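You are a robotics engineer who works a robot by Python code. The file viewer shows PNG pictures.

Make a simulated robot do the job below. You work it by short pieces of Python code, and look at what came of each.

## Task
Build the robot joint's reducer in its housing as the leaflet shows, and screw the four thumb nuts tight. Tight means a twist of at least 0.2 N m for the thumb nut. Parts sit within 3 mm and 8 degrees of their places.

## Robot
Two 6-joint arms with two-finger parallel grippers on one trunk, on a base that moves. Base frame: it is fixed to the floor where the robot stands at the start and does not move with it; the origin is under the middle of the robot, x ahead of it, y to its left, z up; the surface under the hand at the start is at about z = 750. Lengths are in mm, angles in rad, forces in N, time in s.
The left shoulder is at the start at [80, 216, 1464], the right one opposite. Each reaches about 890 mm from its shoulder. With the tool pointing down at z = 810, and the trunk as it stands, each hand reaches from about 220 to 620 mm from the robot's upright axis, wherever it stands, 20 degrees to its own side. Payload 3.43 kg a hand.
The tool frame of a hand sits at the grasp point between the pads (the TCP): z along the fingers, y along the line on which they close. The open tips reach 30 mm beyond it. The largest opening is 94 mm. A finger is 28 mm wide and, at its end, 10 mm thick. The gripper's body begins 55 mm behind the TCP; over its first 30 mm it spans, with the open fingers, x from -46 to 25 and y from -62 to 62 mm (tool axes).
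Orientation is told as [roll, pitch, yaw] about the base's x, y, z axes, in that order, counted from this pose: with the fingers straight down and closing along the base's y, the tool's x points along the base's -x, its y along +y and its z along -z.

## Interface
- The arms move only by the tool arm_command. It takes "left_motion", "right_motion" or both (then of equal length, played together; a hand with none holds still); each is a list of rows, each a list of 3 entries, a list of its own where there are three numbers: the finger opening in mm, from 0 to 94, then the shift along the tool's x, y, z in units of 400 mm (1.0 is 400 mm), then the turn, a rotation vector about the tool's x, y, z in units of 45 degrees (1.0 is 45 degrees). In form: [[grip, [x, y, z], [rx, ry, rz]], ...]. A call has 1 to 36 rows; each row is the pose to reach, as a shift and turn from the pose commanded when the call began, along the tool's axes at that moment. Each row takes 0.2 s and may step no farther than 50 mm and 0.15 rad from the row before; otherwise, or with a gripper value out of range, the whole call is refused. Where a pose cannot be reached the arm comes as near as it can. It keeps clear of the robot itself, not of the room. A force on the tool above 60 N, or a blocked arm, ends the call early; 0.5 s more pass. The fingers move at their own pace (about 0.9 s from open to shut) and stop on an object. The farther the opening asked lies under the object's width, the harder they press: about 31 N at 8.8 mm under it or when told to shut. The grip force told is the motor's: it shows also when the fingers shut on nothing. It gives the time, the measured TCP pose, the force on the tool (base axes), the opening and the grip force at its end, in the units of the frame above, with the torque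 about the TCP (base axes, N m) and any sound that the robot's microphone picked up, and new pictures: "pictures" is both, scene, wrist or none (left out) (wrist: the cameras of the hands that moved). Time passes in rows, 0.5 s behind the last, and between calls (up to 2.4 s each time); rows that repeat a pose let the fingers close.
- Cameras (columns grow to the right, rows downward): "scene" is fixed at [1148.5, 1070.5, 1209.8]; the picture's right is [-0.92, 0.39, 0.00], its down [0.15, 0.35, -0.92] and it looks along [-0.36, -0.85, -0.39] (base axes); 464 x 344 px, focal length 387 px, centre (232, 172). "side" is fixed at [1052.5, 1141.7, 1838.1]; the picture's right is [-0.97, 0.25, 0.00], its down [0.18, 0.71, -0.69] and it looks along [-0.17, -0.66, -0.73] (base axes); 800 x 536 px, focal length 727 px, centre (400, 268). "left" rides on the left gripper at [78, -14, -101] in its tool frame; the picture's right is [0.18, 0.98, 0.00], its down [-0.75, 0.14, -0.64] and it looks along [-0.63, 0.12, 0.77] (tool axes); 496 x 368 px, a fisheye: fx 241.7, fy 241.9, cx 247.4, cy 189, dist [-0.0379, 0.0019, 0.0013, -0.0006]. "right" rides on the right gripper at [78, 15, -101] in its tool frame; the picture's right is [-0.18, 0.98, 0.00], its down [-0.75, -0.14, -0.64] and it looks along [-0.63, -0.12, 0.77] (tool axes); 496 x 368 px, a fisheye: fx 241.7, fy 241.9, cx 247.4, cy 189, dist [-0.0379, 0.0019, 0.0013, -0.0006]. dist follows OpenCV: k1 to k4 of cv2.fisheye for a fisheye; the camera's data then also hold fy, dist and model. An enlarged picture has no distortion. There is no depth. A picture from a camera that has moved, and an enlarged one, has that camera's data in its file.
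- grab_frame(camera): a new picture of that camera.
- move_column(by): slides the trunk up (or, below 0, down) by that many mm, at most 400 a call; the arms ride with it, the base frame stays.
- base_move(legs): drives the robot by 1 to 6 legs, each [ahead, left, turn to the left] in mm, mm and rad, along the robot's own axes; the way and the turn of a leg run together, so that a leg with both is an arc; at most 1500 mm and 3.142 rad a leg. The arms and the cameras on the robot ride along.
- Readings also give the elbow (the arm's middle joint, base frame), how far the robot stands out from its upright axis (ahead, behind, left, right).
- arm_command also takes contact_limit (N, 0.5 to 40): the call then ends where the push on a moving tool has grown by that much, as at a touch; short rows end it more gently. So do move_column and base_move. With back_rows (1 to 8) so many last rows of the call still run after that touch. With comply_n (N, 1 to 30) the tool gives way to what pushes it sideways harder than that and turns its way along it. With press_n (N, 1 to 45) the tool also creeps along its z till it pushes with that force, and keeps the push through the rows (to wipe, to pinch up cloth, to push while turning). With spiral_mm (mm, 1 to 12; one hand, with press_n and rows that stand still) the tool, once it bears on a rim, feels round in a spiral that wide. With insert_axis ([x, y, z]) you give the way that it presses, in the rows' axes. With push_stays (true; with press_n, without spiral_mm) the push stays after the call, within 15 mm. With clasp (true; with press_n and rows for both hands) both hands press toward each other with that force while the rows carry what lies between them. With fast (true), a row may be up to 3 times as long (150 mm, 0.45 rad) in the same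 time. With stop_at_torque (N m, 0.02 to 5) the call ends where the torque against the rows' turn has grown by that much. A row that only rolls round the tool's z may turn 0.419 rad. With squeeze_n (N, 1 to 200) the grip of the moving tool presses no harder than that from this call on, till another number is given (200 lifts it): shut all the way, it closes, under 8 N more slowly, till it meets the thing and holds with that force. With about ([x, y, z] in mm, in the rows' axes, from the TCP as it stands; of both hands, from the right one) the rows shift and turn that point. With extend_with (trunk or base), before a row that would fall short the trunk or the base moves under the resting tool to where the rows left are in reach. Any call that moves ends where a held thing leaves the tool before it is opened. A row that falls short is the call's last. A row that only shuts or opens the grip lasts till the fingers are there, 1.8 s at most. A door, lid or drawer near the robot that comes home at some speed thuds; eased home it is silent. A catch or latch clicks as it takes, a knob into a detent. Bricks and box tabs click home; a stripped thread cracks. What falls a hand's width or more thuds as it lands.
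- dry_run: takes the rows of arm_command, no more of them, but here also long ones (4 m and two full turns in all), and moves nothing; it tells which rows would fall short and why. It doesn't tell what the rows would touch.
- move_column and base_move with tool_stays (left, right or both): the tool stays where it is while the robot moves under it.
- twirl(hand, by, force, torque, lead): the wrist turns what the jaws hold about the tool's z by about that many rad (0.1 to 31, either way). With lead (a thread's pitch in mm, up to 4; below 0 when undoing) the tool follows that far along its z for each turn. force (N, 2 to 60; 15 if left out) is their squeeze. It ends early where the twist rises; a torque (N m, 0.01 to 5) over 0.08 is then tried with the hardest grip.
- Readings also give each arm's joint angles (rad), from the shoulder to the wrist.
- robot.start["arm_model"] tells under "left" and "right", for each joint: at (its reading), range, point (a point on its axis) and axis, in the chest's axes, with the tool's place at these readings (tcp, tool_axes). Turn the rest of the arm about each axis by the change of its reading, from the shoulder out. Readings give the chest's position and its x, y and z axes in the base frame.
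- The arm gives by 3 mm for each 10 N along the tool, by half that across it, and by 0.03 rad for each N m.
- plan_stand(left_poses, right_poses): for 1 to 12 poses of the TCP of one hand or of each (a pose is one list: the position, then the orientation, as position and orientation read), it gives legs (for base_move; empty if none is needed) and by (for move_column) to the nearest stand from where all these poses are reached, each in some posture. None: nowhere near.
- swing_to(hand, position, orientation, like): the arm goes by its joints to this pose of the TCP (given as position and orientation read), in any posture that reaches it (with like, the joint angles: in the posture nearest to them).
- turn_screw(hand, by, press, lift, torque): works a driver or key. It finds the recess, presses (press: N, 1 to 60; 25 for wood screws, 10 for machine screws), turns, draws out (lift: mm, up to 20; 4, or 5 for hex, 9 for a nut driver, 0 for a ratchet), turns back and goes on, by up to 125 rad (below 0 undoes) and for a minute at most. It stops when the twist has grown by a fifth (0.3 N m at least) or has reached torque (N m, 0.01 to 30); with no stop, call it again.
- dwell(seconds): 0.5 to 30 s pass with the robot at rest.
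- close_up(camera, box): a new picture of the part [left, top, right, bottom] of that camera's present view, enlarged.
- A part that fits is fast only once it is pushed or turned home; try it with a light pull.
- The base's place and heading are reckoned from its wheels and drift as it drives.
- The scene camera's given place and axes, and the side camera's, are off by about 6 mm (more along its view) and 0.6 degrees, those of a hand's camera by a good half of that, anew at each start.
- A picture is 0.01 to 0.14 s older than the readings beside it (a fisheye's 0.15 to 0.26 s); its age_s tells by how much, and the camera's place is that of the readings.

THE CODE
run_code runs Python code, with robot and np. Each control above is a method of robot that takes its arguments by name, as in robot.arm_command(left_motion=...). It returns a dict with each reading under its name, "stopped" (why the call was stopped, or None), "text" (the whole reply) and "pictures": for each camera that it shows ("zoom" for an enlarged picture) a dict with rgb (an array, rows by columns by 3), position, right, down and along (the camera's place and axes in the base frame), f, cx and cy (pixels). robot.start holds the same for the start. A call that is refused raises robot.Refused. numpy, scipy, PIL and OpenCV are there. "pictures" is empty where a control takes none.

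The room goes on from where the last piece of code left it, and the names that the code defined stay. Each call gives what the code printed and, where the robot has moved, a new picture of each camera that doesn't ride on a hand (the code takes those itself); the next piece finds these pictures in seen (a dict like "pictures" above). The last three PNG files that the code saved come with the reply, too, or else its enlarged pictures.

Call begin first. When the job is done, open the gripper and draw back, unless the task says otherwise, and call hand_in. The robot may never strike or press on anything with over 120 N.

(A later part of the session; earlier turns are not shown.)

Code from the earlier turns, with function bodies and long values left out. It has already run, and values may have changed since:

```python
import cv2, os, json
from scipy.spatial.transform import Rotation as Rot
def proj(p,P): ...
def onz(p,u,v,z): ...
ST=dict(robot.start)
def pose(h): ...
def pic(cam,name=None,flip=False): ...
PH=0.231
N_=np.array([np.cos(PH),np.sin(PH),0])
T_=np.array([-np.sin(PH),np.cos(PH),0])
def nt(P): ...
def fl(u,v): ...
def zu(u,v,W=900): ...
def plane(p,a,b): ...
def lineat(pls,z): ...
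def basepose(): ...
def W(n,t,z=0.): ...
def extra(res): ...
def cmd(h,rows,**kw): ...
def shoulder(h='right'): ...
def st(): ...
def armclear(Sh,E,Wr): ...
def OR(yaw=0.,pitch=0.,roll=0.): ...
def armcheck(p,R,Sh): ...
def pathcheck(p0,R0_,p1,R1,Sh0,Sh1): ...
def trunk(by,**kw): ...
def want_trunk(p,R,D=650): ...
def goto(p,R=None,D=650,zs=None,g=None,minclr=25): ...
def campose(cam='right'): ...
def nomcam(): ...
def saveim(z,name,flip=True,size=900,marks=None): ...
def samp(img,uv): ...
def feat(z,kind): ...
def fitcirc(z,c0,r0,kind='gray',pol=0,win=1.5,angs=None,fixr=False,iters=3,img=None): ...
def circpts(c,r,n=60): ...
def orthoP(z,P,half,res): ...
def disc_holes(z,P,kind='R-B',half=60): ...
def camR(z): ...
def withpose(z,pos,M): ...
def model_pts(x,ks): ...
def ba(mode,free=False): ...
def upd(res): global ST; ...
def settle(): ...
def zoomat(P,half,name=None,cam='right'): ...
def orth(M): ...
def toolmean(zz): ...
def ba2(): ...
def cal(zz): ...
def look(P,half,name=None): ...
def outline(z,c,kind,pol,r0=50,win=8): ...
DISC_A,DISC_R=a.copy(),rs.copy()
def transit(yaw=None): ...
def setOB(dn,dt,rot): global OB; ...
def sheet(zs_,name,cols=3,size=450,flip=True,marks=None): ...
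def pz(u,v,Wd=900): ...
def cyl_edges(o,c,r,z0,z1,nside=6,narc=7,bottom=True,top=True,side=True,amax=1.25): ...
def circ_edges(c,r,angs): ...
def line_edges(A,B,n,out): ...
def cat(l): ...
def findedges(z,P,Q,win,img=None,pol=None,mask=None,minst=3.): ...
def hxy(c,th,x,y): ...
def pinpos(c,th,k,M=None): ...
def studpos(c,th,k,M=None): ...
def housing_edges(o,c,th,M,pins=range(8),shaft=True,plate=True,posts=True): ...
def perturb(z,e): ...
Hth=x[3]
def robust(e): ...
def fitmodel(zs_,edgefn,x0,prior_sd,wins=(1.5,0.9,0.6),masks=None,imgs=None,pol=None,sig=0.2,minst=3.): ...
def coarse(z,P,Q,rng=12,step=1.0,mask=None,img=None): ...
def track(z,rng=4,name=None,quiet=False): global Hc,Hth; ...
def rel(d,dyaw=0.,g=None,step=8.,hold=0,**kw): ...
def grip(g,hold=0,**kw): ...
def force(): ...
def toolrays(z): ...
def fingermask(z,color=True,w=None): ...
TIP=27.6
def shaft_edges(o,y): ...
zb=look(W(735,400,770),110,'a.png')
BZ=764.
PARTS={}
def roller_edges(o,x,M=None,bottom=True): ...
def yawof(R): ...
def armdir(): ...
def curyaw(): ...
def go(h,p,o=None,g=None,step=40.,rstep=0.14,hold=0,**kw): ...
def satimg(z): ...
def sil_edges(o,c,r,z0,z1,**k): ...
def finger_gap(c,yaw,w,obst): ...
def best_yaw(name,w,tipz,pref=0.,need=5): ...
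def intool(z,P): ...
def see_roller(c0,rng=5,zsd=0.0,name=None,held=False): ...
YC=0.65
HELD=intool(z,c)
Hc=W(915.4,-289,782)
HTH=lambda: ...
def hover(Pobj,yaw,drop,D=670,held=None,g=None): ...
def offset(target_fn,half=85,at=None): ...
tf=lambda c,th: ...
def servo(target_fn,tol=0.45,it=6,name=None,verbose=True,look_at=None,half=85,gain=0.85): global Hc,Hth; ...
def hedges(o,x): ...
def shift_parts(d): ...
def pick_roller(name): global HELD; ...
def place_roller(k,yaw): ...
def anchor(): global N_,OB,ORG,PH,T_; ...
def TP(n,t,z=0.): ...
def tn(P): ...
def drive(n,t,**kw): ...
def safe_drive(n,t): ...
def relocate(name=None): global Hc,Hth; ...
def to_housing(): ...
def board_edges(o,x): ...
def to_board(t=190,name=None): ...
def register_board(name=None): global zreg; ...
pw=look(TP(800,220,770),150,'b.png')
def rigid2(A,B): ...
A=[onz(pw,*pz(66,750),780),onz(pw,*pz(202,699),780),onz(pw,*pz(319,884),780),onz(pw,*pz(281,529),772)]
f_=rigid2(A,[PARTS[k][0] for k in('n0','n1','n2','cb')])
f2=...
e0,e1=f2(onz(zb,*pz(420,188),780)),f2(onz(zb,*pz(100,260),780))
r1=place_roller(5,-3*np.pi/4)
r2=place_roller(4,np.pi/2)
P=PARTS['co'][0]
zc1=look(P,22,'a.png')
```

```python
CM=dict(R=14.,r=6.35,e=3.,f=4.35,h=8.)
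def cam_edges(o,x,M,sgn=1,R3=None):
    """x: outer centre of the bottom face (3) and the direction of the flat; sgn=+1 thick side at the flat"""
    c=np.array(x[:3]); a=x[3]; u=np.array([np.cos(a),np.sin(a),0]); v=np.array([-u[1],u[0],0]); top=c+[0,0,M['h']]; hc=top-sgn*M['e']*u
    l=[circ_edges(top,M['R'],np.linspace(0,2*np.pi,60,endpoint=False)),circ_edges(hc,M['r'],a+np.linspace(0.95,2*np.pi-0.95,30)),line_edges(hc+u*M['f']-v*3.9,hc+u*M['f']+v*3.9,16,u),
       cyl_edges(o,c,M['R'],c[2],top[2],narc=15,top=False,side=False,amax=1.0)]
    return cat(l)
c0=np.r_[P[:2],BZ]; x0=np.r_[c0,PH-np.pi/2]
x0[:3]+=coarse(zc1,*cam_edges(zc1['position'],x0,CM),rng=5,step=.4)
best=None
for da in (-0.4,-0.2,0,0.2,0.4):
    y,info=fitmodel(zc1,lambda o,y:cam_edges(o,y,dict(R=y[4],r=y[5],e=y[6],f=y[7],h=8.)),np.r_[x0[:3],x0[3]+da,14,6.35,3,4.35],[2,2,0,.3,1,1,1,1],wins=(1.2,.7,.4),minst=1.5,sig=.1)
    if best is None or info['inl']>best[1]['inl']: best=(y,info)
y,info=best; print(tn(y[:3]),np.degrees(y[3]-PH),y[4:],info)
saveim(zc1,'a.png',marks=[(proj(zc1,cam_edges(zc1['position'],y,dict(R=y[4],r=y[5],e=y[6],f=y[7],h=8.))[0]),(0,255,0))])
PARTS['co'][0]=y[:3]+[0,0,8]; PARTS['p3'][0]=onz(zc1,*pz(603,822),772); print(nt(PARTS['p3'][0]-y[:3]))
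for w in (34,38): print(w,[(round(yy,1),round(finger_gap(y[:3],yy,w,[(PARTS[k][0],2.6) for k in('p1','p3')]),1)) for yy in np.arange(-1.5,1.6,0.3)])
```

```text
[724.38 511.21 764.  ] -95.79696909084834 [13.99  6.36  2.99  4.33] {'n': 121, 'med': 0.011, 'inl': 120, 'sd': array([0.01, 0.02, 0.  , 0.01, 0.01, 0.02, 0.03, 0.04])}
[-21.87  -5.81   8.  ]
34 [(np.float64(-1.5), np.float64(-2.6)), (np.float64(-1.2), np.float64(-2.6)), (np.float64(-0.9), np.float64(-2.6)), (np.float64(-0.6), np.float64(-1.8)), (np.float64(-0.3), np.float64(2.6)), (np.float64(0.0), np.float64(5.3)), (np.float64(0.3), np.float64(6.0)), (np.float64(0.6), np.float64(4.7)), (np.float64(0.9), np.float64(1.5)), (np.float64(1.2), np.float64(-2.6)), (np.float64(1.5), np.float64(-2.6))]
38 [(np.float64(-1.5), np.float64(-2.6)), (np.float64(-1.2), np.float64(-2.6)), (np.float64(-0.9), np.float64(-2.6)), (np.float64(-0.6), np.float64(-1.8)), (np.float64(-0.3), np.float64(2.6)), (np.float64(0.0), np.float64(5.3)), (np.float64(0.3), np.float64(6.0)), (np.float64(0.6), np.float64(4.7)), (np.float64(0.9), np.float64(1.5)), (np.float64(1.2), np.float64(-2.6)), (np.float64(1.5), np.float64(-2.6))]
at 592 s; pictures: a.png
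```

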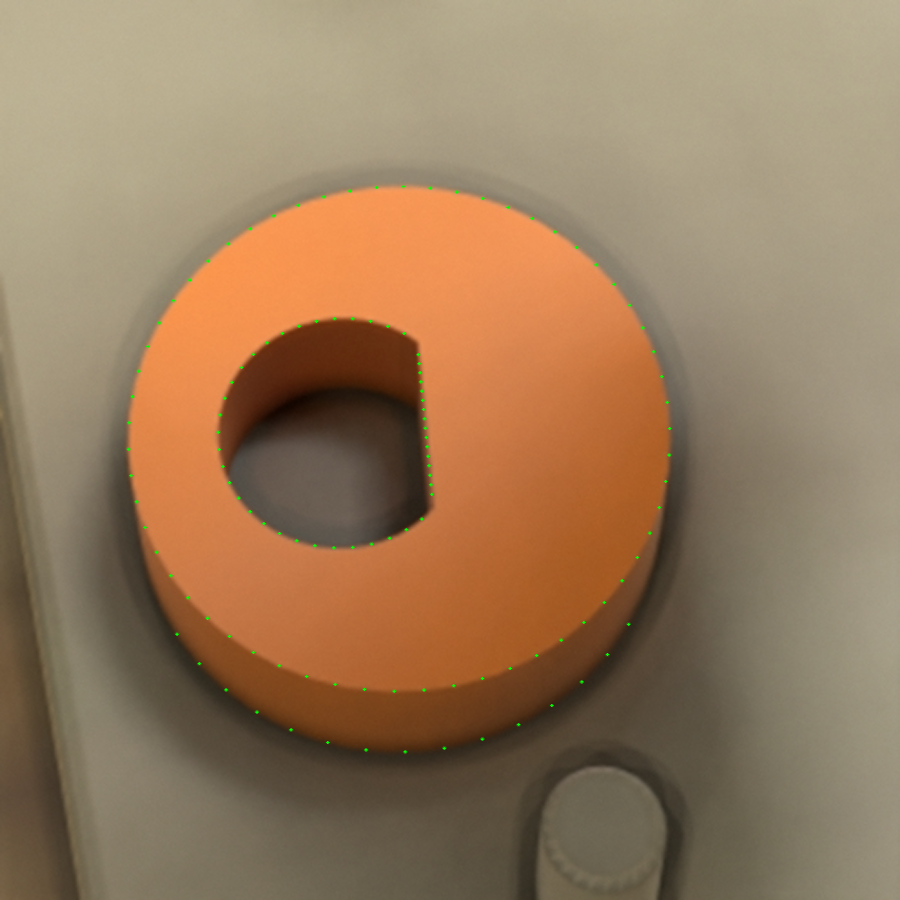

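```python
def see_cam(x0,sgn,zsd=0.,rng=2,name=None,das=(0,)):
    x0=np.array(x0,float); z=look(x0[:3]+[0,0,6],19); m=fingermask(z,color=False)
    ef=lambda o,y:cam_edges(o,y,CM,sgn)
    if rng: x0[:3]+=coarse(z,*ef(z['position'],x0),rng=rng,step=.4,mask=m)
    best=None
    for da in das:
        y,info=fitmodel(z,ef,x0+[0,0,0,da],[2,2,zsd,.3],wins=(1.2,.7,.4),minst=1.2,sig=.1,masks=[m])
        if best is None or info['inl']>best[1]['inl']: best=(y,info)
    y,info=best
    if name: saveim(z,name,marks=[(proj(z,ef(z['position'],y)[0]),(0,255,0))])
    return z,y,info
def pick_cam(y,sgn,yw,tip=1.5):
    goto(y[:3]+[0,0,TIP+22],OR(yw),D=610,g=37)
    for h in (11,tip):
        z,y,info=see_cam(y,sgn,zsd=1.,rng=3); d=y[:3]-z['tR']@[0,YC,TIP+h]-z['tp']; print('  d',nt(d),'z',round(y[2],2),info['inl'])
        r_=rel(d,step=2.5,contact_limit=4); assert not r_['stopped']
    z,y,info=see_cam(y,sgn,zsd=1.); print('  before',intool(z,y[:3]))
    grip(0,squeeze_n=20); print('  width',ST['right_width']); assert 25<ST['right_width']<29
    rel([0,0,12],step=3); rel([0,0,20],step=10)
    return y+[0,0,32,0]
def held_cam(y,sgn,name=None):
    global HELD,HANG,HCAM
    z,y,info=see_cam(y,sgn,zsd=2.,rng=2,name=name); u=np.array([np.cos(y[3]),np.sin(y[3]),0])
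    HELD=intool(z,y[:3]-sgn*3*u); HCAM=intool(z,y[:3]); HANG=(y[3]-PH-yawof(z['tR'])+np.pi)%(2*np.pi)-np.pi
    print('  hole in tool',HELD,'flat at',round(np.degrees(HANG),2),info)
def cam_guess():
    p,R=pose('right'); return np.r_[p+R@HCAM,PH+yawof(R)+HANG]
yc=pick_cam(y[:4],1,0.0); held_cam(yc,1,'a.png'); del PARTS['co']
to_housing(); relocate()
```

```text
d [  0.55   0.3  -11.23] z 763.4 119
  d [-0.01  0.02 -9.59] z 764.22 118
  before [-0.34  0.65 28.76]
  width 26.6
  hole in tool [-0.7   3.49 28.65] flat at -95.41 {'n': 79, 'med': 0.025, 'inl': 78, 'sd': array([0.07, 0.02, 0.13, 0.01])}
base [ 130.71 -332.13] 1.455
housing moved [ 2.11 -0.19  0.73] base now [ 128.37 -330.64] 1.45
at 610 s; pictures: scene, side, a.png
```

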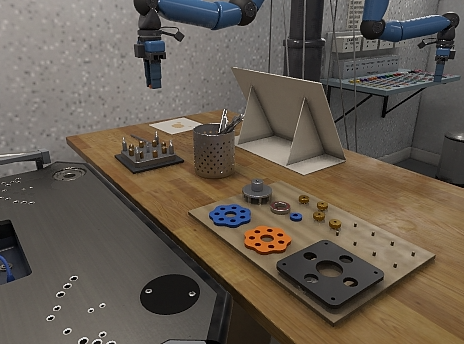

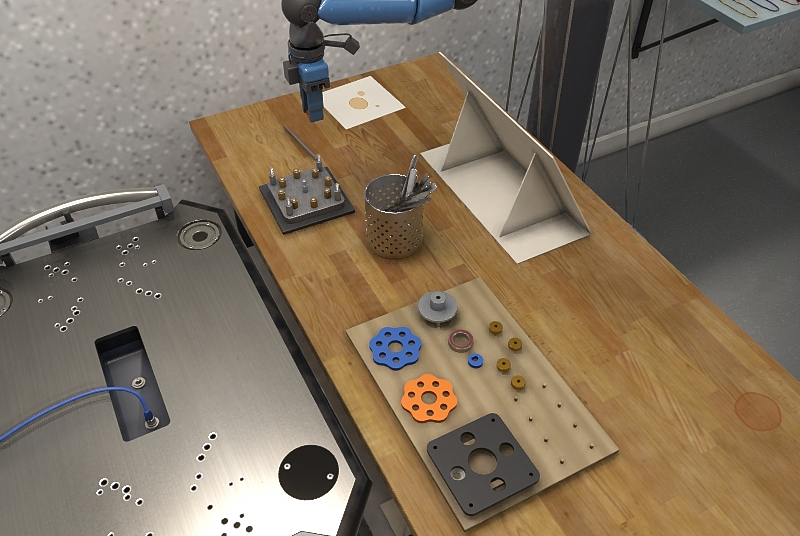

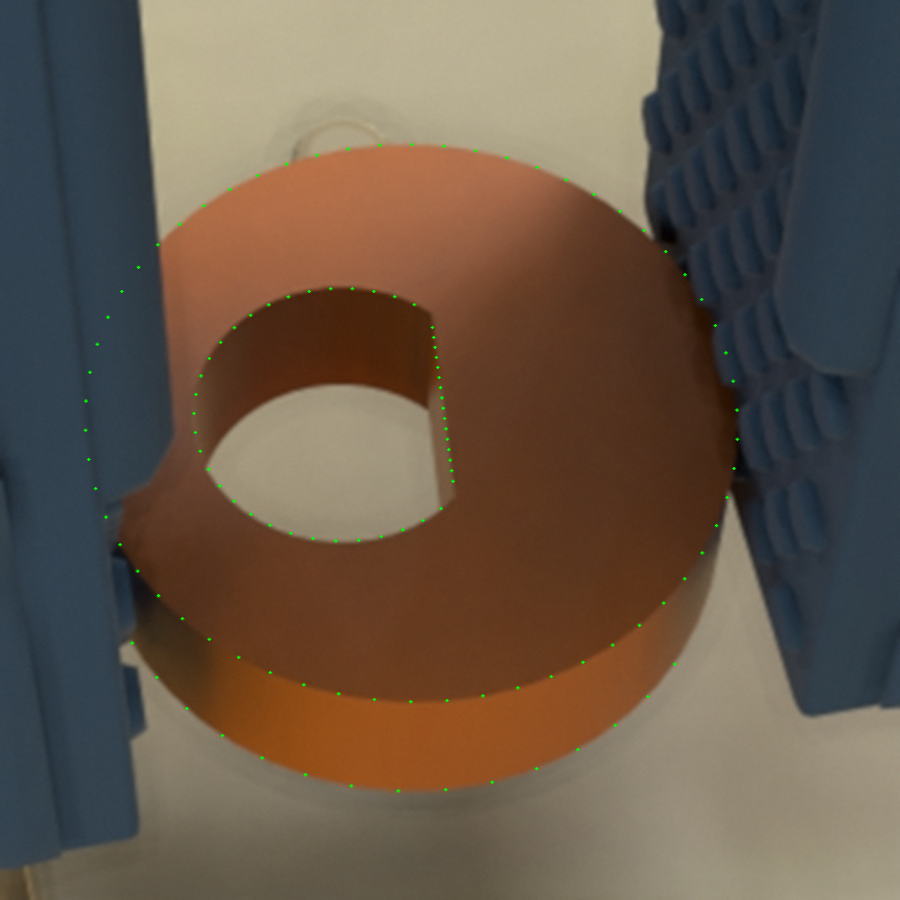

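```python
FLAT=np.radians(-89.3)
hover(Hc+[0,0,40],FLAT-HANG,40); st()
held_cam(cam_guess(),1)
z,d=servo(lambda c,th:c+[0,0,35],half=80)
print('flat error',np.degrees(PH+yawof(z['tR'])+HANG-Hth-FLAT))
r_=rel([0,0,-11.5],step=0.8,contact_limit=4); F=force(); print(offset(lambda c,th:c,80),F)
z2=look(Hc+[0,0,26],22,'a.png')
```

```text
tcp nt [ 916.39 -318.73  851.2 ] o [0.001, -0.001, 0.107] F [-0.1  0.1 -0.3] w 26.6 g 18.2 | sh [ 358. -291. 1385.] el [ 602. -303. 1118.] D 649 q [ 1.5   0.64  0.86  0.   -1.5  -0.16] clr 54
  hole in tool [-0.87  3.44 28.76] flat at -96.89 {'n': 74, 'med': 0.026, 'inl': 71, 'sd': array([0.08, 0.03, 0.13, 0.01])}
  servo [[0.49, 0.7, -4.74], [0.74, 0.68, -0.47], [-0.14, -0.36, 0.32]]
flat error -1.4873416468237737
[ -0.83  -0.2  -22.89] [ 0.  -1.  -0.2]
at 620 s; pictures: scene, side, a.png
```

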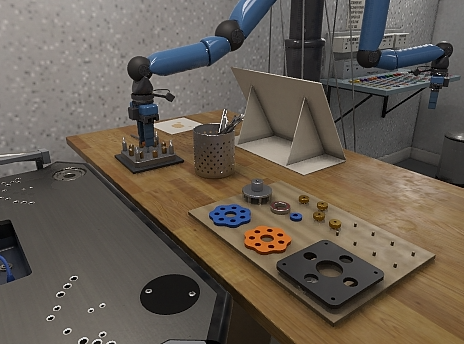

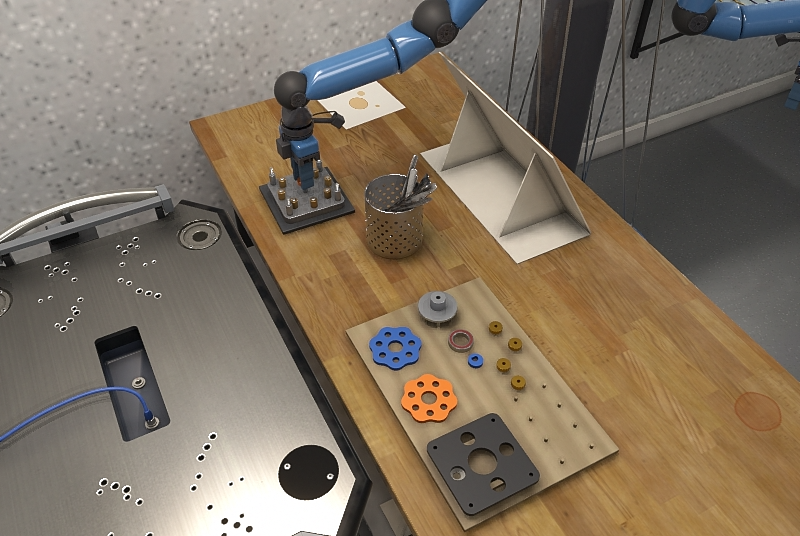

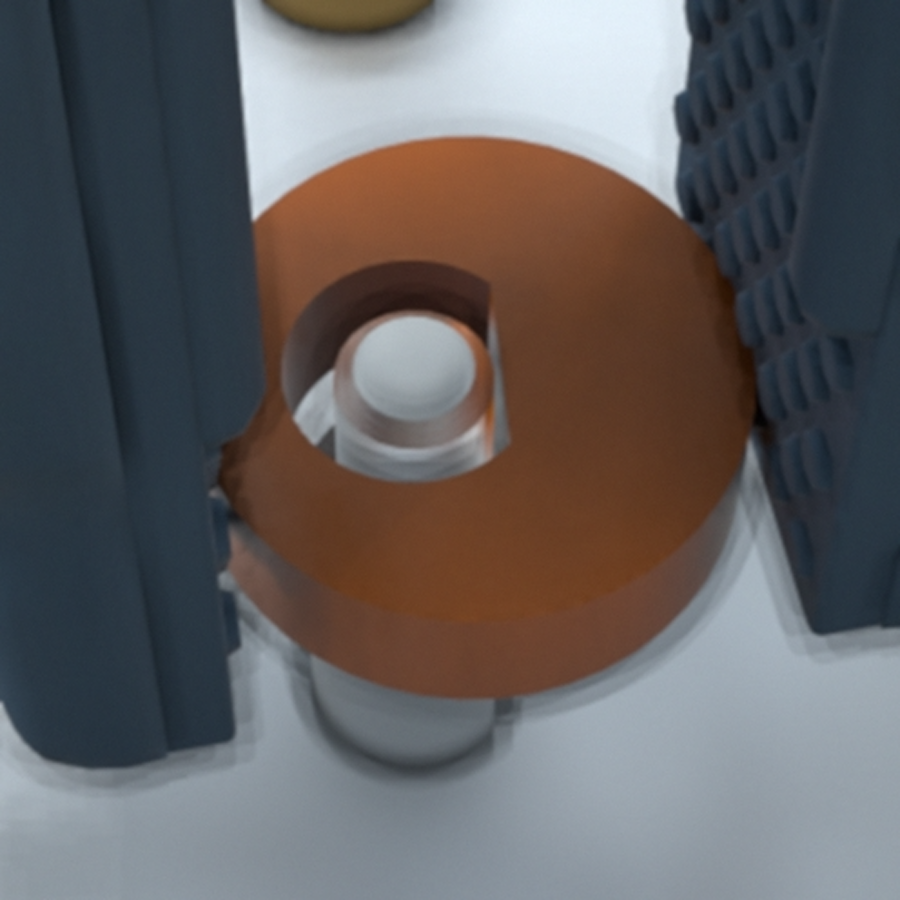

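```python
rel([0,0,0],dyaw=np.radians(0.6))
z,d=servo(lambda c,th:c+[0,0,22.5],half=80,tol=0.35)
r_=rel([0,0,-6],step=0.5,contact_limit=4); F=force(); o=offset(lambda c,th:c,80); print(o,F)
if o[2]>-18.5:
    r_=rel(np.r_[np.clip(F[:2]*0.12,-.5,.5),o[2]-1.0],step=0.8,contact_limit=6); F=force(); o=offset(lambda c,th:c,80); print(o,F)
z2=look(Hc+[0,0,12],25,'a.png'); st()
```

```text
servo [[-0.88, -0.3, -0.11], [0.38, -0.06, 0.24], [0.37, -0.08, 0.15], [-0.55, 0.43, -0.54], [0.63, -0.48, 0.49], [-0.32, 0.03, -0.22]]
  ! stopped in row 12 (right hand): the force on the tool changed by as much as was asked; the commanded pose now lies on the row's line, as far along as the tool got
[ -0.54   0.2  -18.45] [-0.8  0.5  0.7]
[-0.4   0.21  0.38] [-1.5  0.1  1.1]
tcp nt [ 917.3 -318.5  810.9] o [-0.003, 0.002, 0.114] F [-1.5  0.1  1.1] w 26.6 g 17.9 | sh [ 358. -291. 1385.] el [ 618. -303. 1133.] D 671 q [ 1.5   0.7   0.61  0.   -1.31 -0.16] clr 75
at 636 s; pictures: scene, side, a.png
```

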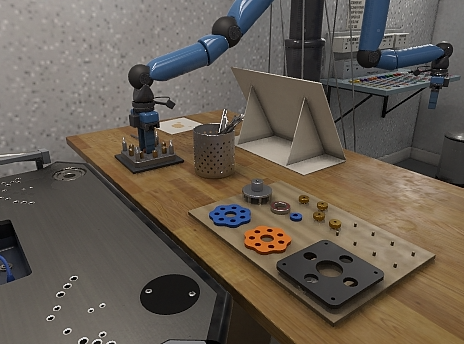

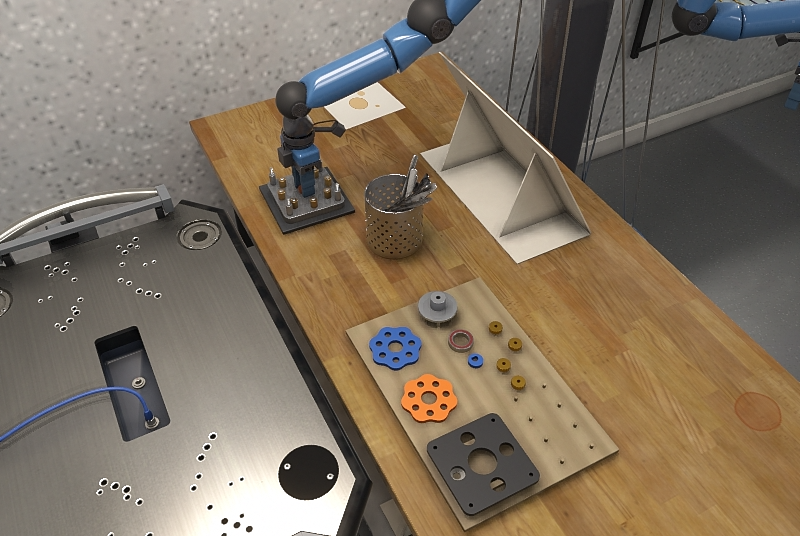

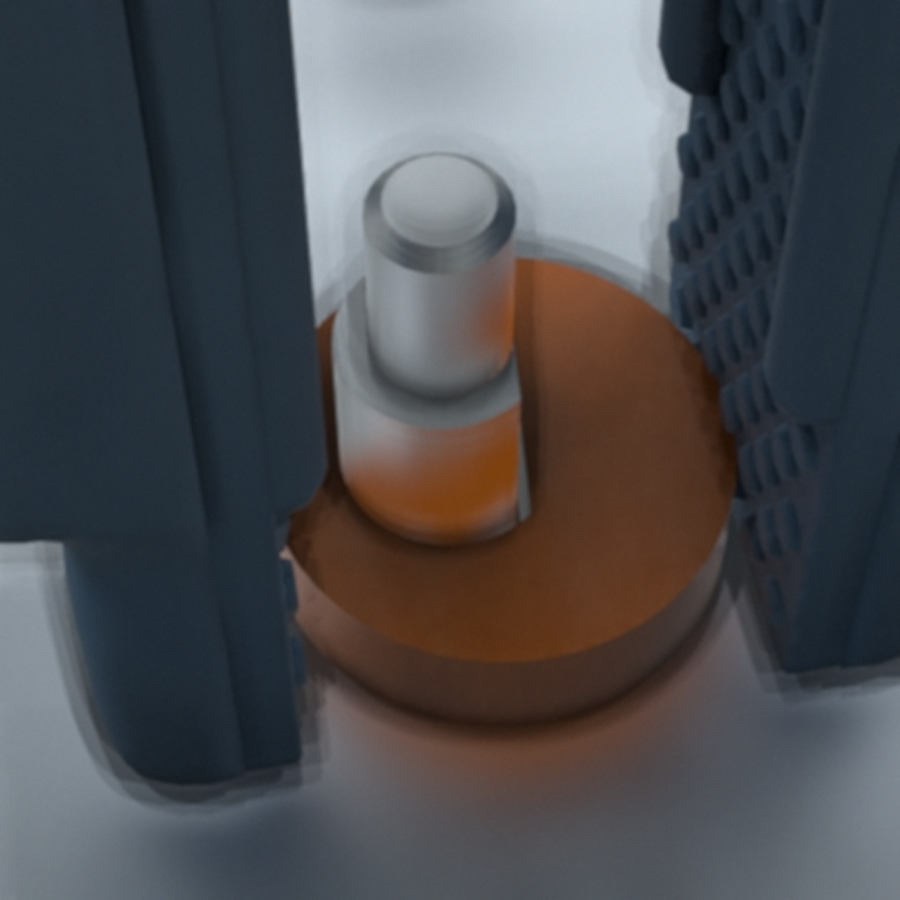

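```python
grip(36); rel([0,0,45],step=8)
z=look(Hc,80); Hc,Hth=track(z,rng=2,quiet=True)
u=np.array([np.cos(Hth+FLAT),np.sin(Hth+FLAT),0])
z2,y,info=see_cam(np.r_[Hc+3*u,Hth+FLAT],1,zsd=1,name='a.png'); CAMO=nt(y[:3]-Hc); print('cam centre',CAMO,np.degrees(y[3]-Hth),info)
# disc profile with a lobe at angle 0
A=np.stack([np.ones_like(DISC_A)]+[f(7*k*DISC_A) for k in (1,2,3) for f in (np.cos,np.sin)],-1); co=np.linalg.lstsq(A,DISC_R,rcond=None)[0]*0.994
ph=np.arctan2(co[2],co[1]); DC=[co[0]]+[co[2*k-1]*np.cos(k*ph)+co[2*k]*np.sin(k*ph) for k in (1,2,3)]; print(DC)
def drad(a): return DC[0]+sum(DC[k]*np.cos(7*k*a) for k in (1,2,3))
aa=np.radians(np.arange(0,360,0.25)); DP=np.c_[drad(aa)*np.cos(aa),drad(aa)*np.sin(aa)]
RP=np.array([[55*np.cos(k*np.pi/4),55*np.sin(k*np.pi/4)] for k in range(8)]); SP=np.array([[56*a,56*b] for a in(-1,1) for b in(-1,1)])
def rot2(t): return np.array([[np.cos(t),-np.sin(t)],[np.sin(t),np.cos(t)]])
DH=DP@rot2(np.pi/2).T+[0,-3]
print('play at rollers',[round(float(np.linalg.norm(DH-r_,axis=1).min()-8),2) for r_ in RP])
res_=[]
for th in np.radians(np.arange(0,360,1.)):
    ux=np.array([np.cos(th),np.sin(th)]); uy=np.array([-ux[1],ux[0]]); X=(DH-[0,-3])@ux; Y=(DH-[0,-3])@uy
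    for x0 in np.arange(14,34,1.):
        m=np.abs(X-x0)<14; hi,lo=Y[m].max(),Y[m].min()
        if hi-lo>91: continue
        gap=99
        for P_,r_ in [(p,8) for p in RP]+[(p,7) for p in SP]:
            px,py=(P_-[0,-3])@ux,(P_-[0,-3])@uy
            for y0,y1 in((hi,hi+11),(lo-11,lo)):
                gap=min(gap,np.hypot(max(abs(px-x0)-14,0),max(y0-py,py-y1,0))-r_)
        res_.append((round(gap,1),round(np.degrees(th)),x0,round(hi-lo,1)))
res_.sort(reverse=True); print(res_[:12])
X,Y=DP.T
print([(x,round(float(Y[(np.abs(X-x)<.3)&(Y>0)].max()),2)) for x in range(0,42,2)])
```

```text
cam centre [ 0.3  -3.24 -0.26] -89.54721748669101 {'n': 107, 'med': 0.036, 'inl': 90, 'sd': array([0.06, 0.02, 0.14, 0.01])}
[np.float64(46.790697003686354), np.float64(3.009391398059869), np.float64(-0.25472616257218467), np.float64(-0.04106745896530499)]
play at rollers [0.48, 0.44, 0.5, 0.44, 0.48, 0.43, 0.43, 0.43]
[(np.float64(-1.6), 173, np.float64(30.0), np.float64(91.0)), (np.float64(-1.6), 7, np.float64(30.0), np.float64(91.0)), (np.float64(-1.7), 319, np.float64(31.0), np.float64(90.8)), (np.float64(-1.7), 221, np.float64(31.0), np.float64(90.8)), (np.float64(-1.7), 132, np.float64(25.0), np.float64(89.2)), (np.float64(-1.7), 48, np.float64(25.0), np.float64(89.2)), (np.float64(-1.8), 90, np.float64(23.0), np.float64(85.3)), (np.float64(-1.9), 134, np.float64(23.0), np.float64(89.4)), (np.float64(-1.9), 133, np.float64(24.0), np.float64(89.4)), (np.float64(-1.9), 131, np.float64(26.0), np.float64(89.1)), (np.float64(-1.9), 49, np.float64(26.0), np.float64(89.1)), (np.float64(-1.9), 47, np.float64(24.0), np.float64(89.4))]
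[(0, 47.14), (2, 46.13), (4, 45.05), (6, 43.94), (8, 43.05), (10, 42.45), (12, 42.15), (14, 42.11), (16, 42.21), (18, 42.33), (20, 42.39), (22, 42.33), (24, 42.06), (26, 41.56), (28, 40.72), (30, 39.51), (32, 37.9), (34, 35.85), (36, 32.47), (38, 24.25), (40, 17.92)]
at 639 s; pictures: scene, side, a.png
```

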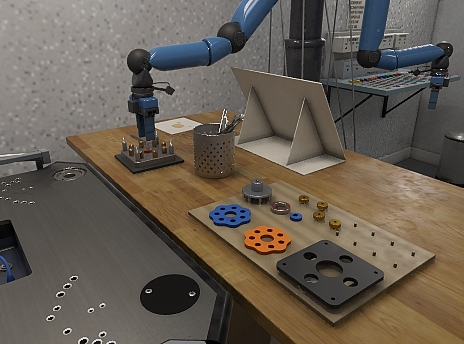

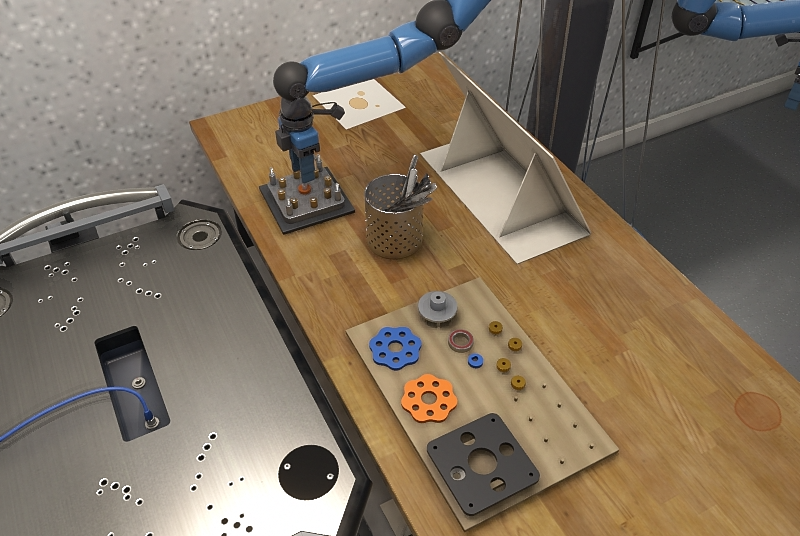

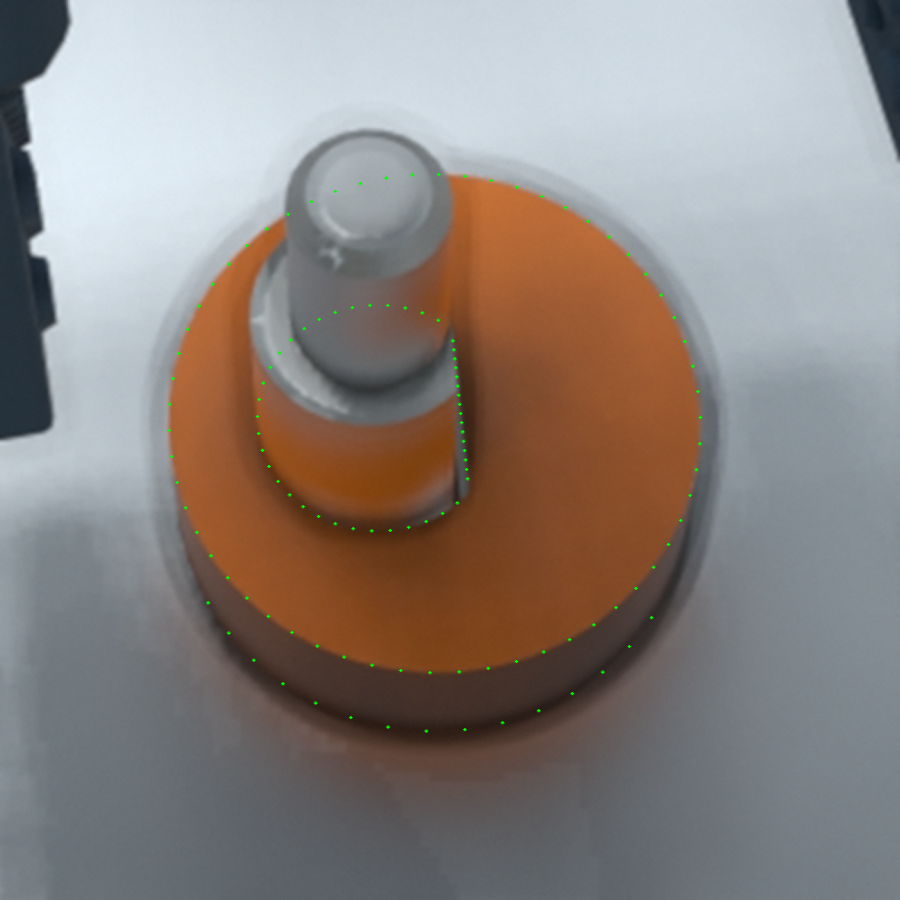

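```python
DM=dict(ring=31.,rh=6.45,rc=14.2,h=8.)
def dframe(x):
    Rm=Rot.from_rotvec([x[4],x[5],0]).as_matrix() if len(x)>4 else np.eye(3)
    return np.array(x[:3]),Rm@Rot.from_rotvec([0,0,x[3]]).as_matrix()
def disc_local(blue,outline=True,centre=True):
    l=[circ_edges([0,0,0.],DM['rc'],np.linspace(0,2*np.pi,40,endpoint=False))] if centre else []
    for k in range(7):
        a=(k+(0 if blue else .5))*2*np.pi/7; l.append(circ_edges([DM['ring']*np.cos(a),DM['ring']*np.sin(a),0],DM['rh'],np.linspace(0,2*np.pi,16,endpoint=False)))
    if outline:
        a=np.linspace(0,2*np.pi,112,endpoint=False); f=lambda a:np.c_[drad(a)*np.cos(a),drad(a)*np.sin(a),0*a]
        t=f(a+1e-3)-f(a); t/=np.linalg.norm(t,axis=1)[:,None]; l.append((f(a),np.c_[t,t[:,1],-t[:,0],0*a]))
    return cat(l)
def place_local(L,x):
    c,Rm=dframe(x); return c+L[0]@Rm.T,np.c_[L[1][:,:3]@Rm.T,L[1][:,3:]@Rm.T]
def see_disc(x0,blue,zsd=1.5,tilt=0.,rng=3,name=None,das=(0,),z=None,centre=True):
    """x: centre of the top face, direction of a lobe, two tilts"""
    x0=np.r_[np.array(x0,float)[:4],0,0]; z=look(x0[:3],58) if z is None else z; m=fingermask(z,color=False); L=disc_local(blue,centre=centre); ef=lambda o,y:place_local(L,y); best=None
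    for da in das:
        x1=x0+[0,0,0,da,0,0]
        if rng: x1[:3]+=coarse(z,*ef(None,x1),rng=rng,step=.6,mask=m)
        y,info=fitmodel(z,ef,x1,[3,3,zsd,.3,tilt,tilt],wins=(1.8,1.,.6),minst=1.5,sig=.12,masks=[m])
        if best is None or info['inl']>best[1]['inl']: best=(y,info)
    y,info=best
    if name: saveim(z,name,marks=[(proj(z,ef(None,y)[0]),(0,255,0))])
    return z,y,info
to_board(t=200)
P=PARTS['do'][0]; goto(P+N_*24+[0,0,55],OR(-0.17),D=640,g=94); st()
z,yd,info=see_disc(np.r_[P,PH-0.17],False,rng=6,das=(-.1,0,.1),name='a.png'); print(tn(yd[:3]),np.degrees(yd[3]-PH),info)
pic('right','b.png',True);
```

```text
base [118.76 222.53] 1.455
board shift [-2.36  3.86] 0.0011 226 0.299
tcp nt [934.09 298.13 825.6 ] o [0.005, 0.002, -0.173] F [-0.7 -0.4  0.2] w 93.8 g 0.1 | sh [ 348.  259. 1290.] el [ 614.  276. 1043.] D 643 q [ 1.4   0.72  0.93  0.01 -1.65  0.24] clr 163
[903.01 310.55 771.98] -10.596534343944754 {'n': 264, 'med': 0.027, 'inl': 264, 'sd': array([0.01, 0.01, 0.03, 0.  , 0.  , 0.  ])}
at 652 s; pictures: scene, side, a.png, b.png
```

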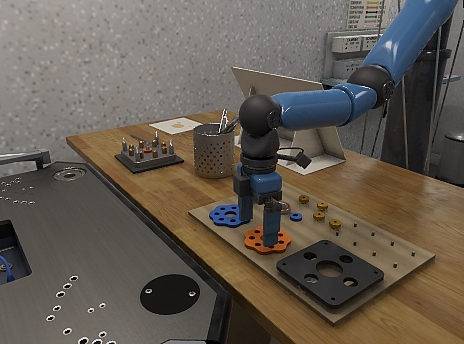

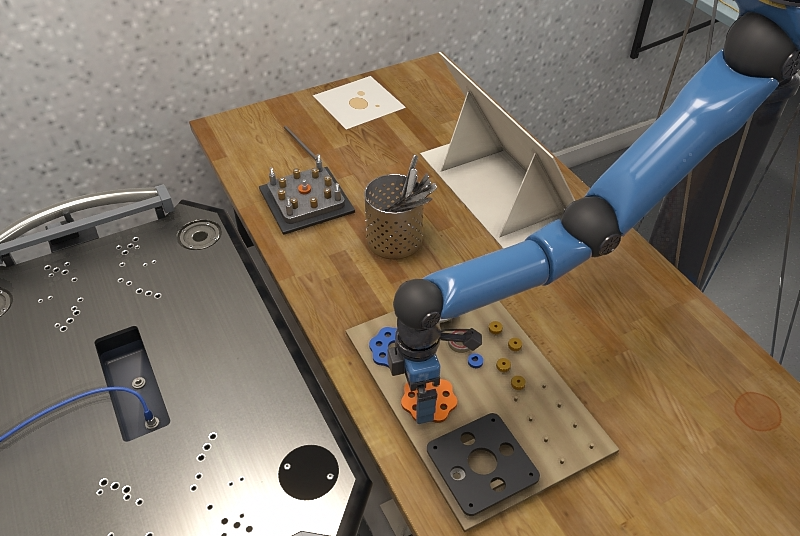

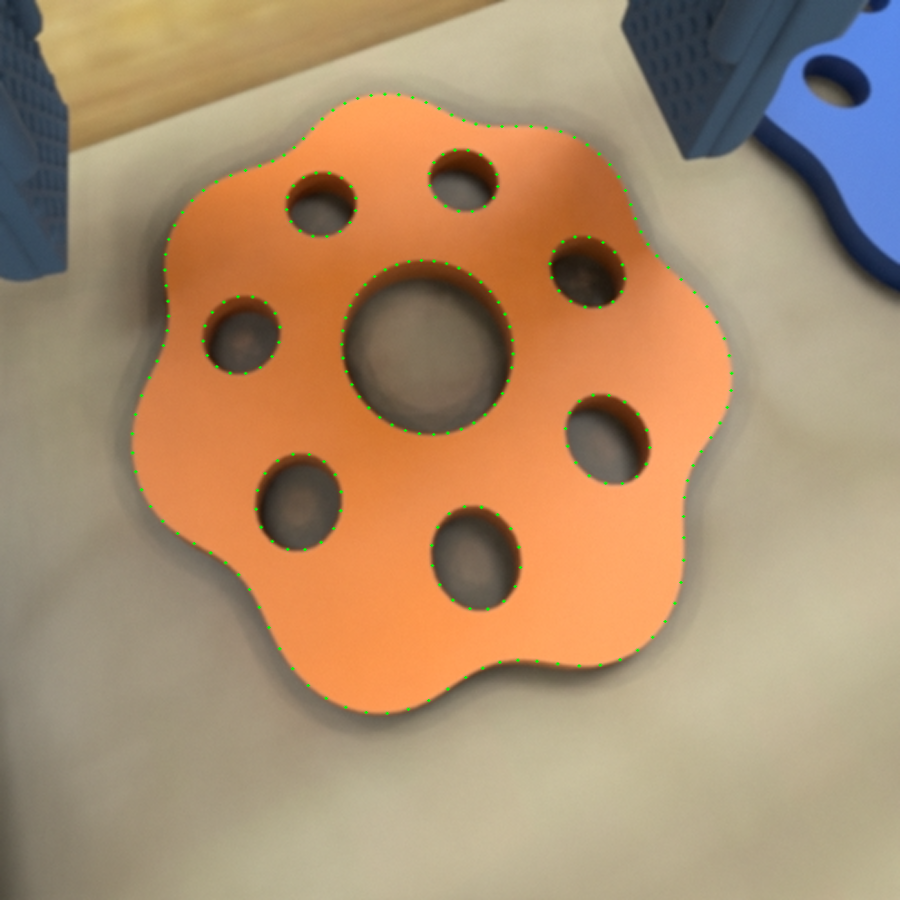

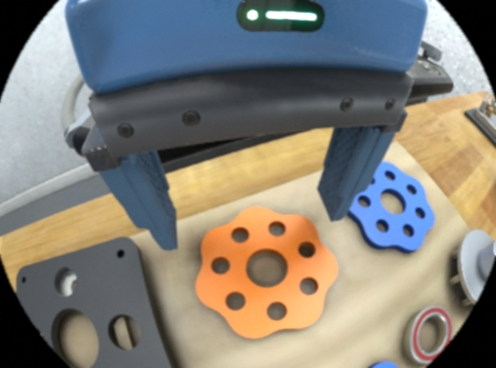

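```python
def wrap(a): return (a+np.pi)%(2*np.pi)-np.pi
def pick_disc(y,blue,depth=4.,x0=24.):
    for h in (6,-depth,-depth):
        z,y,info=see_disc(y,blue); dy=wrap(y[3]-PH-yawof(z['tR'])); R=Rot.from_rotvec([0,0,dy]).as_matrix()@z['tR']
        d=y[:3]-R@[x0,YC,TIP+h]-z['tp']; print('  d',nt(d),round(np.degrees(dy),2),info['inl'])
        if h<0 and np.linalg.norm(d)<0.6 and abs(dy)<0.01: break
        r_=rel(d,dyaw=dy,step=2.5,contact_limit=4); assert not r_['stopped']
    z,y,info=see_disc(y,blue); print('  before',intool(z,y[:3]))
    grip(0,squeeze_n=30); print('  width',ST['right_width'],ST['right_grasp_force'])
    z,y,info=see_disc(y,blue,tilt=.1); print('  gripped',intool(z,y[:3]),y[4:]*1000)
    rel([0,0,6],step=1.5)
    return y+[0,0,6,0,0,0]
def held_disc(y,blue,name=None):
    global HELD,HANG,HTOP,HTILT
    z,y,info=see_disc(y,blue,tilt=.1,zsd=3,name=name); c,Rm=dframe(y)
    HTOP=intool(z,c); HELD=intool(z,c-8*Rm[:,2]); HANG=wrap(y[3]-PH-yawof(z['tR'])); HTILT=z['tR'].T@Rm[:,2]
    print('  disc in tool',HELD,'lobe',round(np.degrees(HANG),2),'normal in tool',(HTILT*1000).round(1),info['inl'],info['med'])
    return z,y
def disc_guess():
    p,R=pose('right'); return np.r_[p+R@HTOP,PH+yawof(R)+HANG]
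yd=pick_disc(yd,False); z,yd=held_disc(yd,False,'a.png'); print(force())
```

```text
d [ -2.19  -4.8  -19.79] -0.76 264
  d [  0.07   0.43 -10.43] -0.27 264
  d [-0.07  0.06  1.  ] 0.22 254
  before [23.33  0.1  23.81]
  width 83.7 30.3
  gripped [23.5   0.56 23.44] [ 0.22 -1.4 ]
  disc in tool [23.47  0.5  31.4 ] lobe -0.18 normal in tool [    2.      6.5 -1000. ] 239 0.038
[-0.3 -0.3 -0.9]
at 663 s; pictures: scene, side, a.png
```

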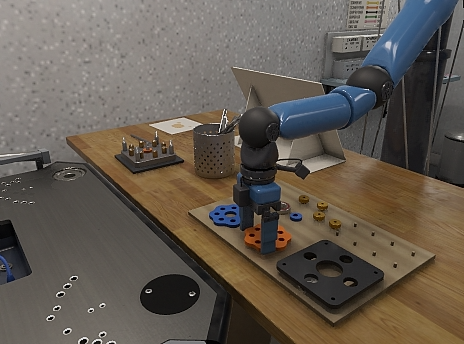

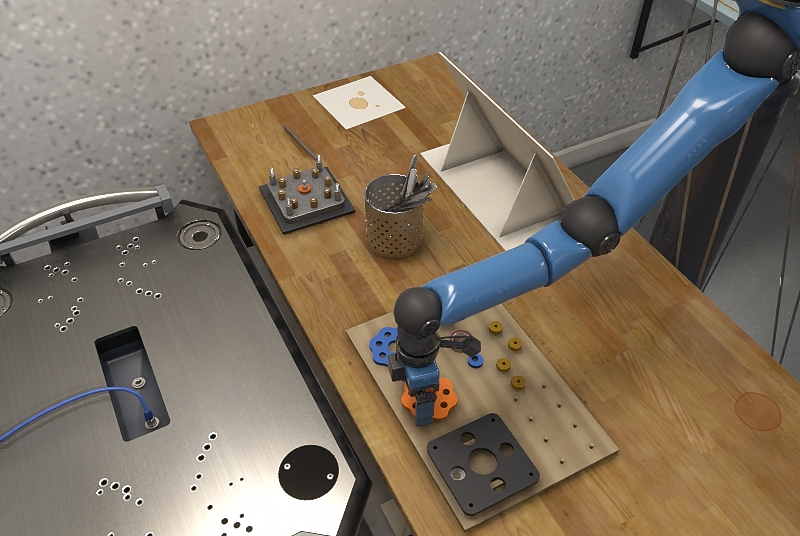

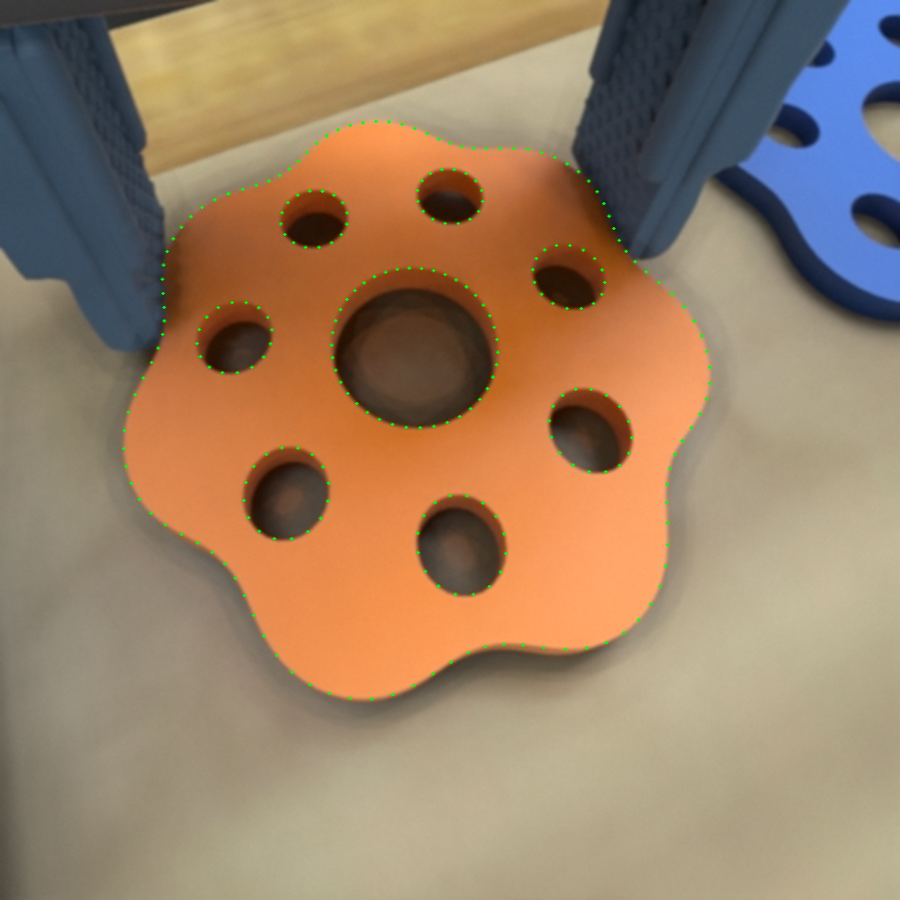

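```python
rel([0,0,30],step=6); z,yd=held_disc(disc_guess(),False)
del PARTS['do'],PARTS['pdo']
to_housing(); z,yd=held_disc(disc_guess(),False,'b.png')
def heldmask(z,Ppts):
    m=np.zeros(z['rgb'].shape[:2],'uint8'); uv=proj(z,Ppts); cv2.fillPoly(m,[np.clip(uv,-5000,5000).astype('int32')],1); return cv2.dilate(m,np.ones((7,7)))>0
EXTRA=[None]
_fm2=fingermask
def hmask(z):
    m=_fm2(z,color=False)
    return m|EXTRA[0](z) if EXTRA[0] else m
def track(z,rng=4,name=None,quiet=False):
    global TINFO
    m=hmask(z); x=np.r_[Hc,Hth]
    if rng: x[:3]+=coarse(z,*hedges(z['position'],x),rng=rng,step=0.8,mask=m)
    x,info=fitmodel(z,hedges,x,[3,3,2,0.03],masks=[m],wins=(2.0,1.2,0.8,0.6)); TINFO=info
    if not quiet: print('housing',tn(x[:3]),round(np.degrees(x[3]-PH),2),info)
    if name:
        im=np.asarray(z['rgb']).copy(); im[m]=(im[m]*0.75).astype(im.dtype); saveim(dict(z,rgb=im),name,marks=[(proj(z,hedges(z['position'],x)[0]),(255,0,0))])
    return x[:3],x[3]
def discmask(z):
    a=np.radians(np.arange(0,360,3.)); c=z['tp']+z['tR']@HTOP; th=PH+yawof(z['tR'])+HANG; P=np.c_[drad(a)*np.cos(a+th),drad(a)*np.sin(a+th),0*a]+c
    return heldmask(z,P)|heldmask(z,P-[0,0,8])
EXTRA[0]=discmask
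p,R=pose('right'); go('right',p+N_*75-T_*5); relocate('a.png'); print(TINFO)
```

```text
disc in tool [23.48  0.54 31.48] lobe -0.14 normal in tool [    2.5     5.  -1000. ] 232 0.057
base [ 133.73 -338.79] 1.473
  disc in tool [23.4   0.52 31.65] lobe 0.01 normal in tool [  14.     2.8 -999.9] 209 0.093
housing moved [0.01 9.12 0.15] base now [ 133.7  -341.01] 1.466
{'n': 162, 'med': 0.14, 'inl': 107, 'sd': array([0.02, 0.03, 0.16, 0.  ])}
at 675 s; pictures: scene, side, b.png, a.png
```

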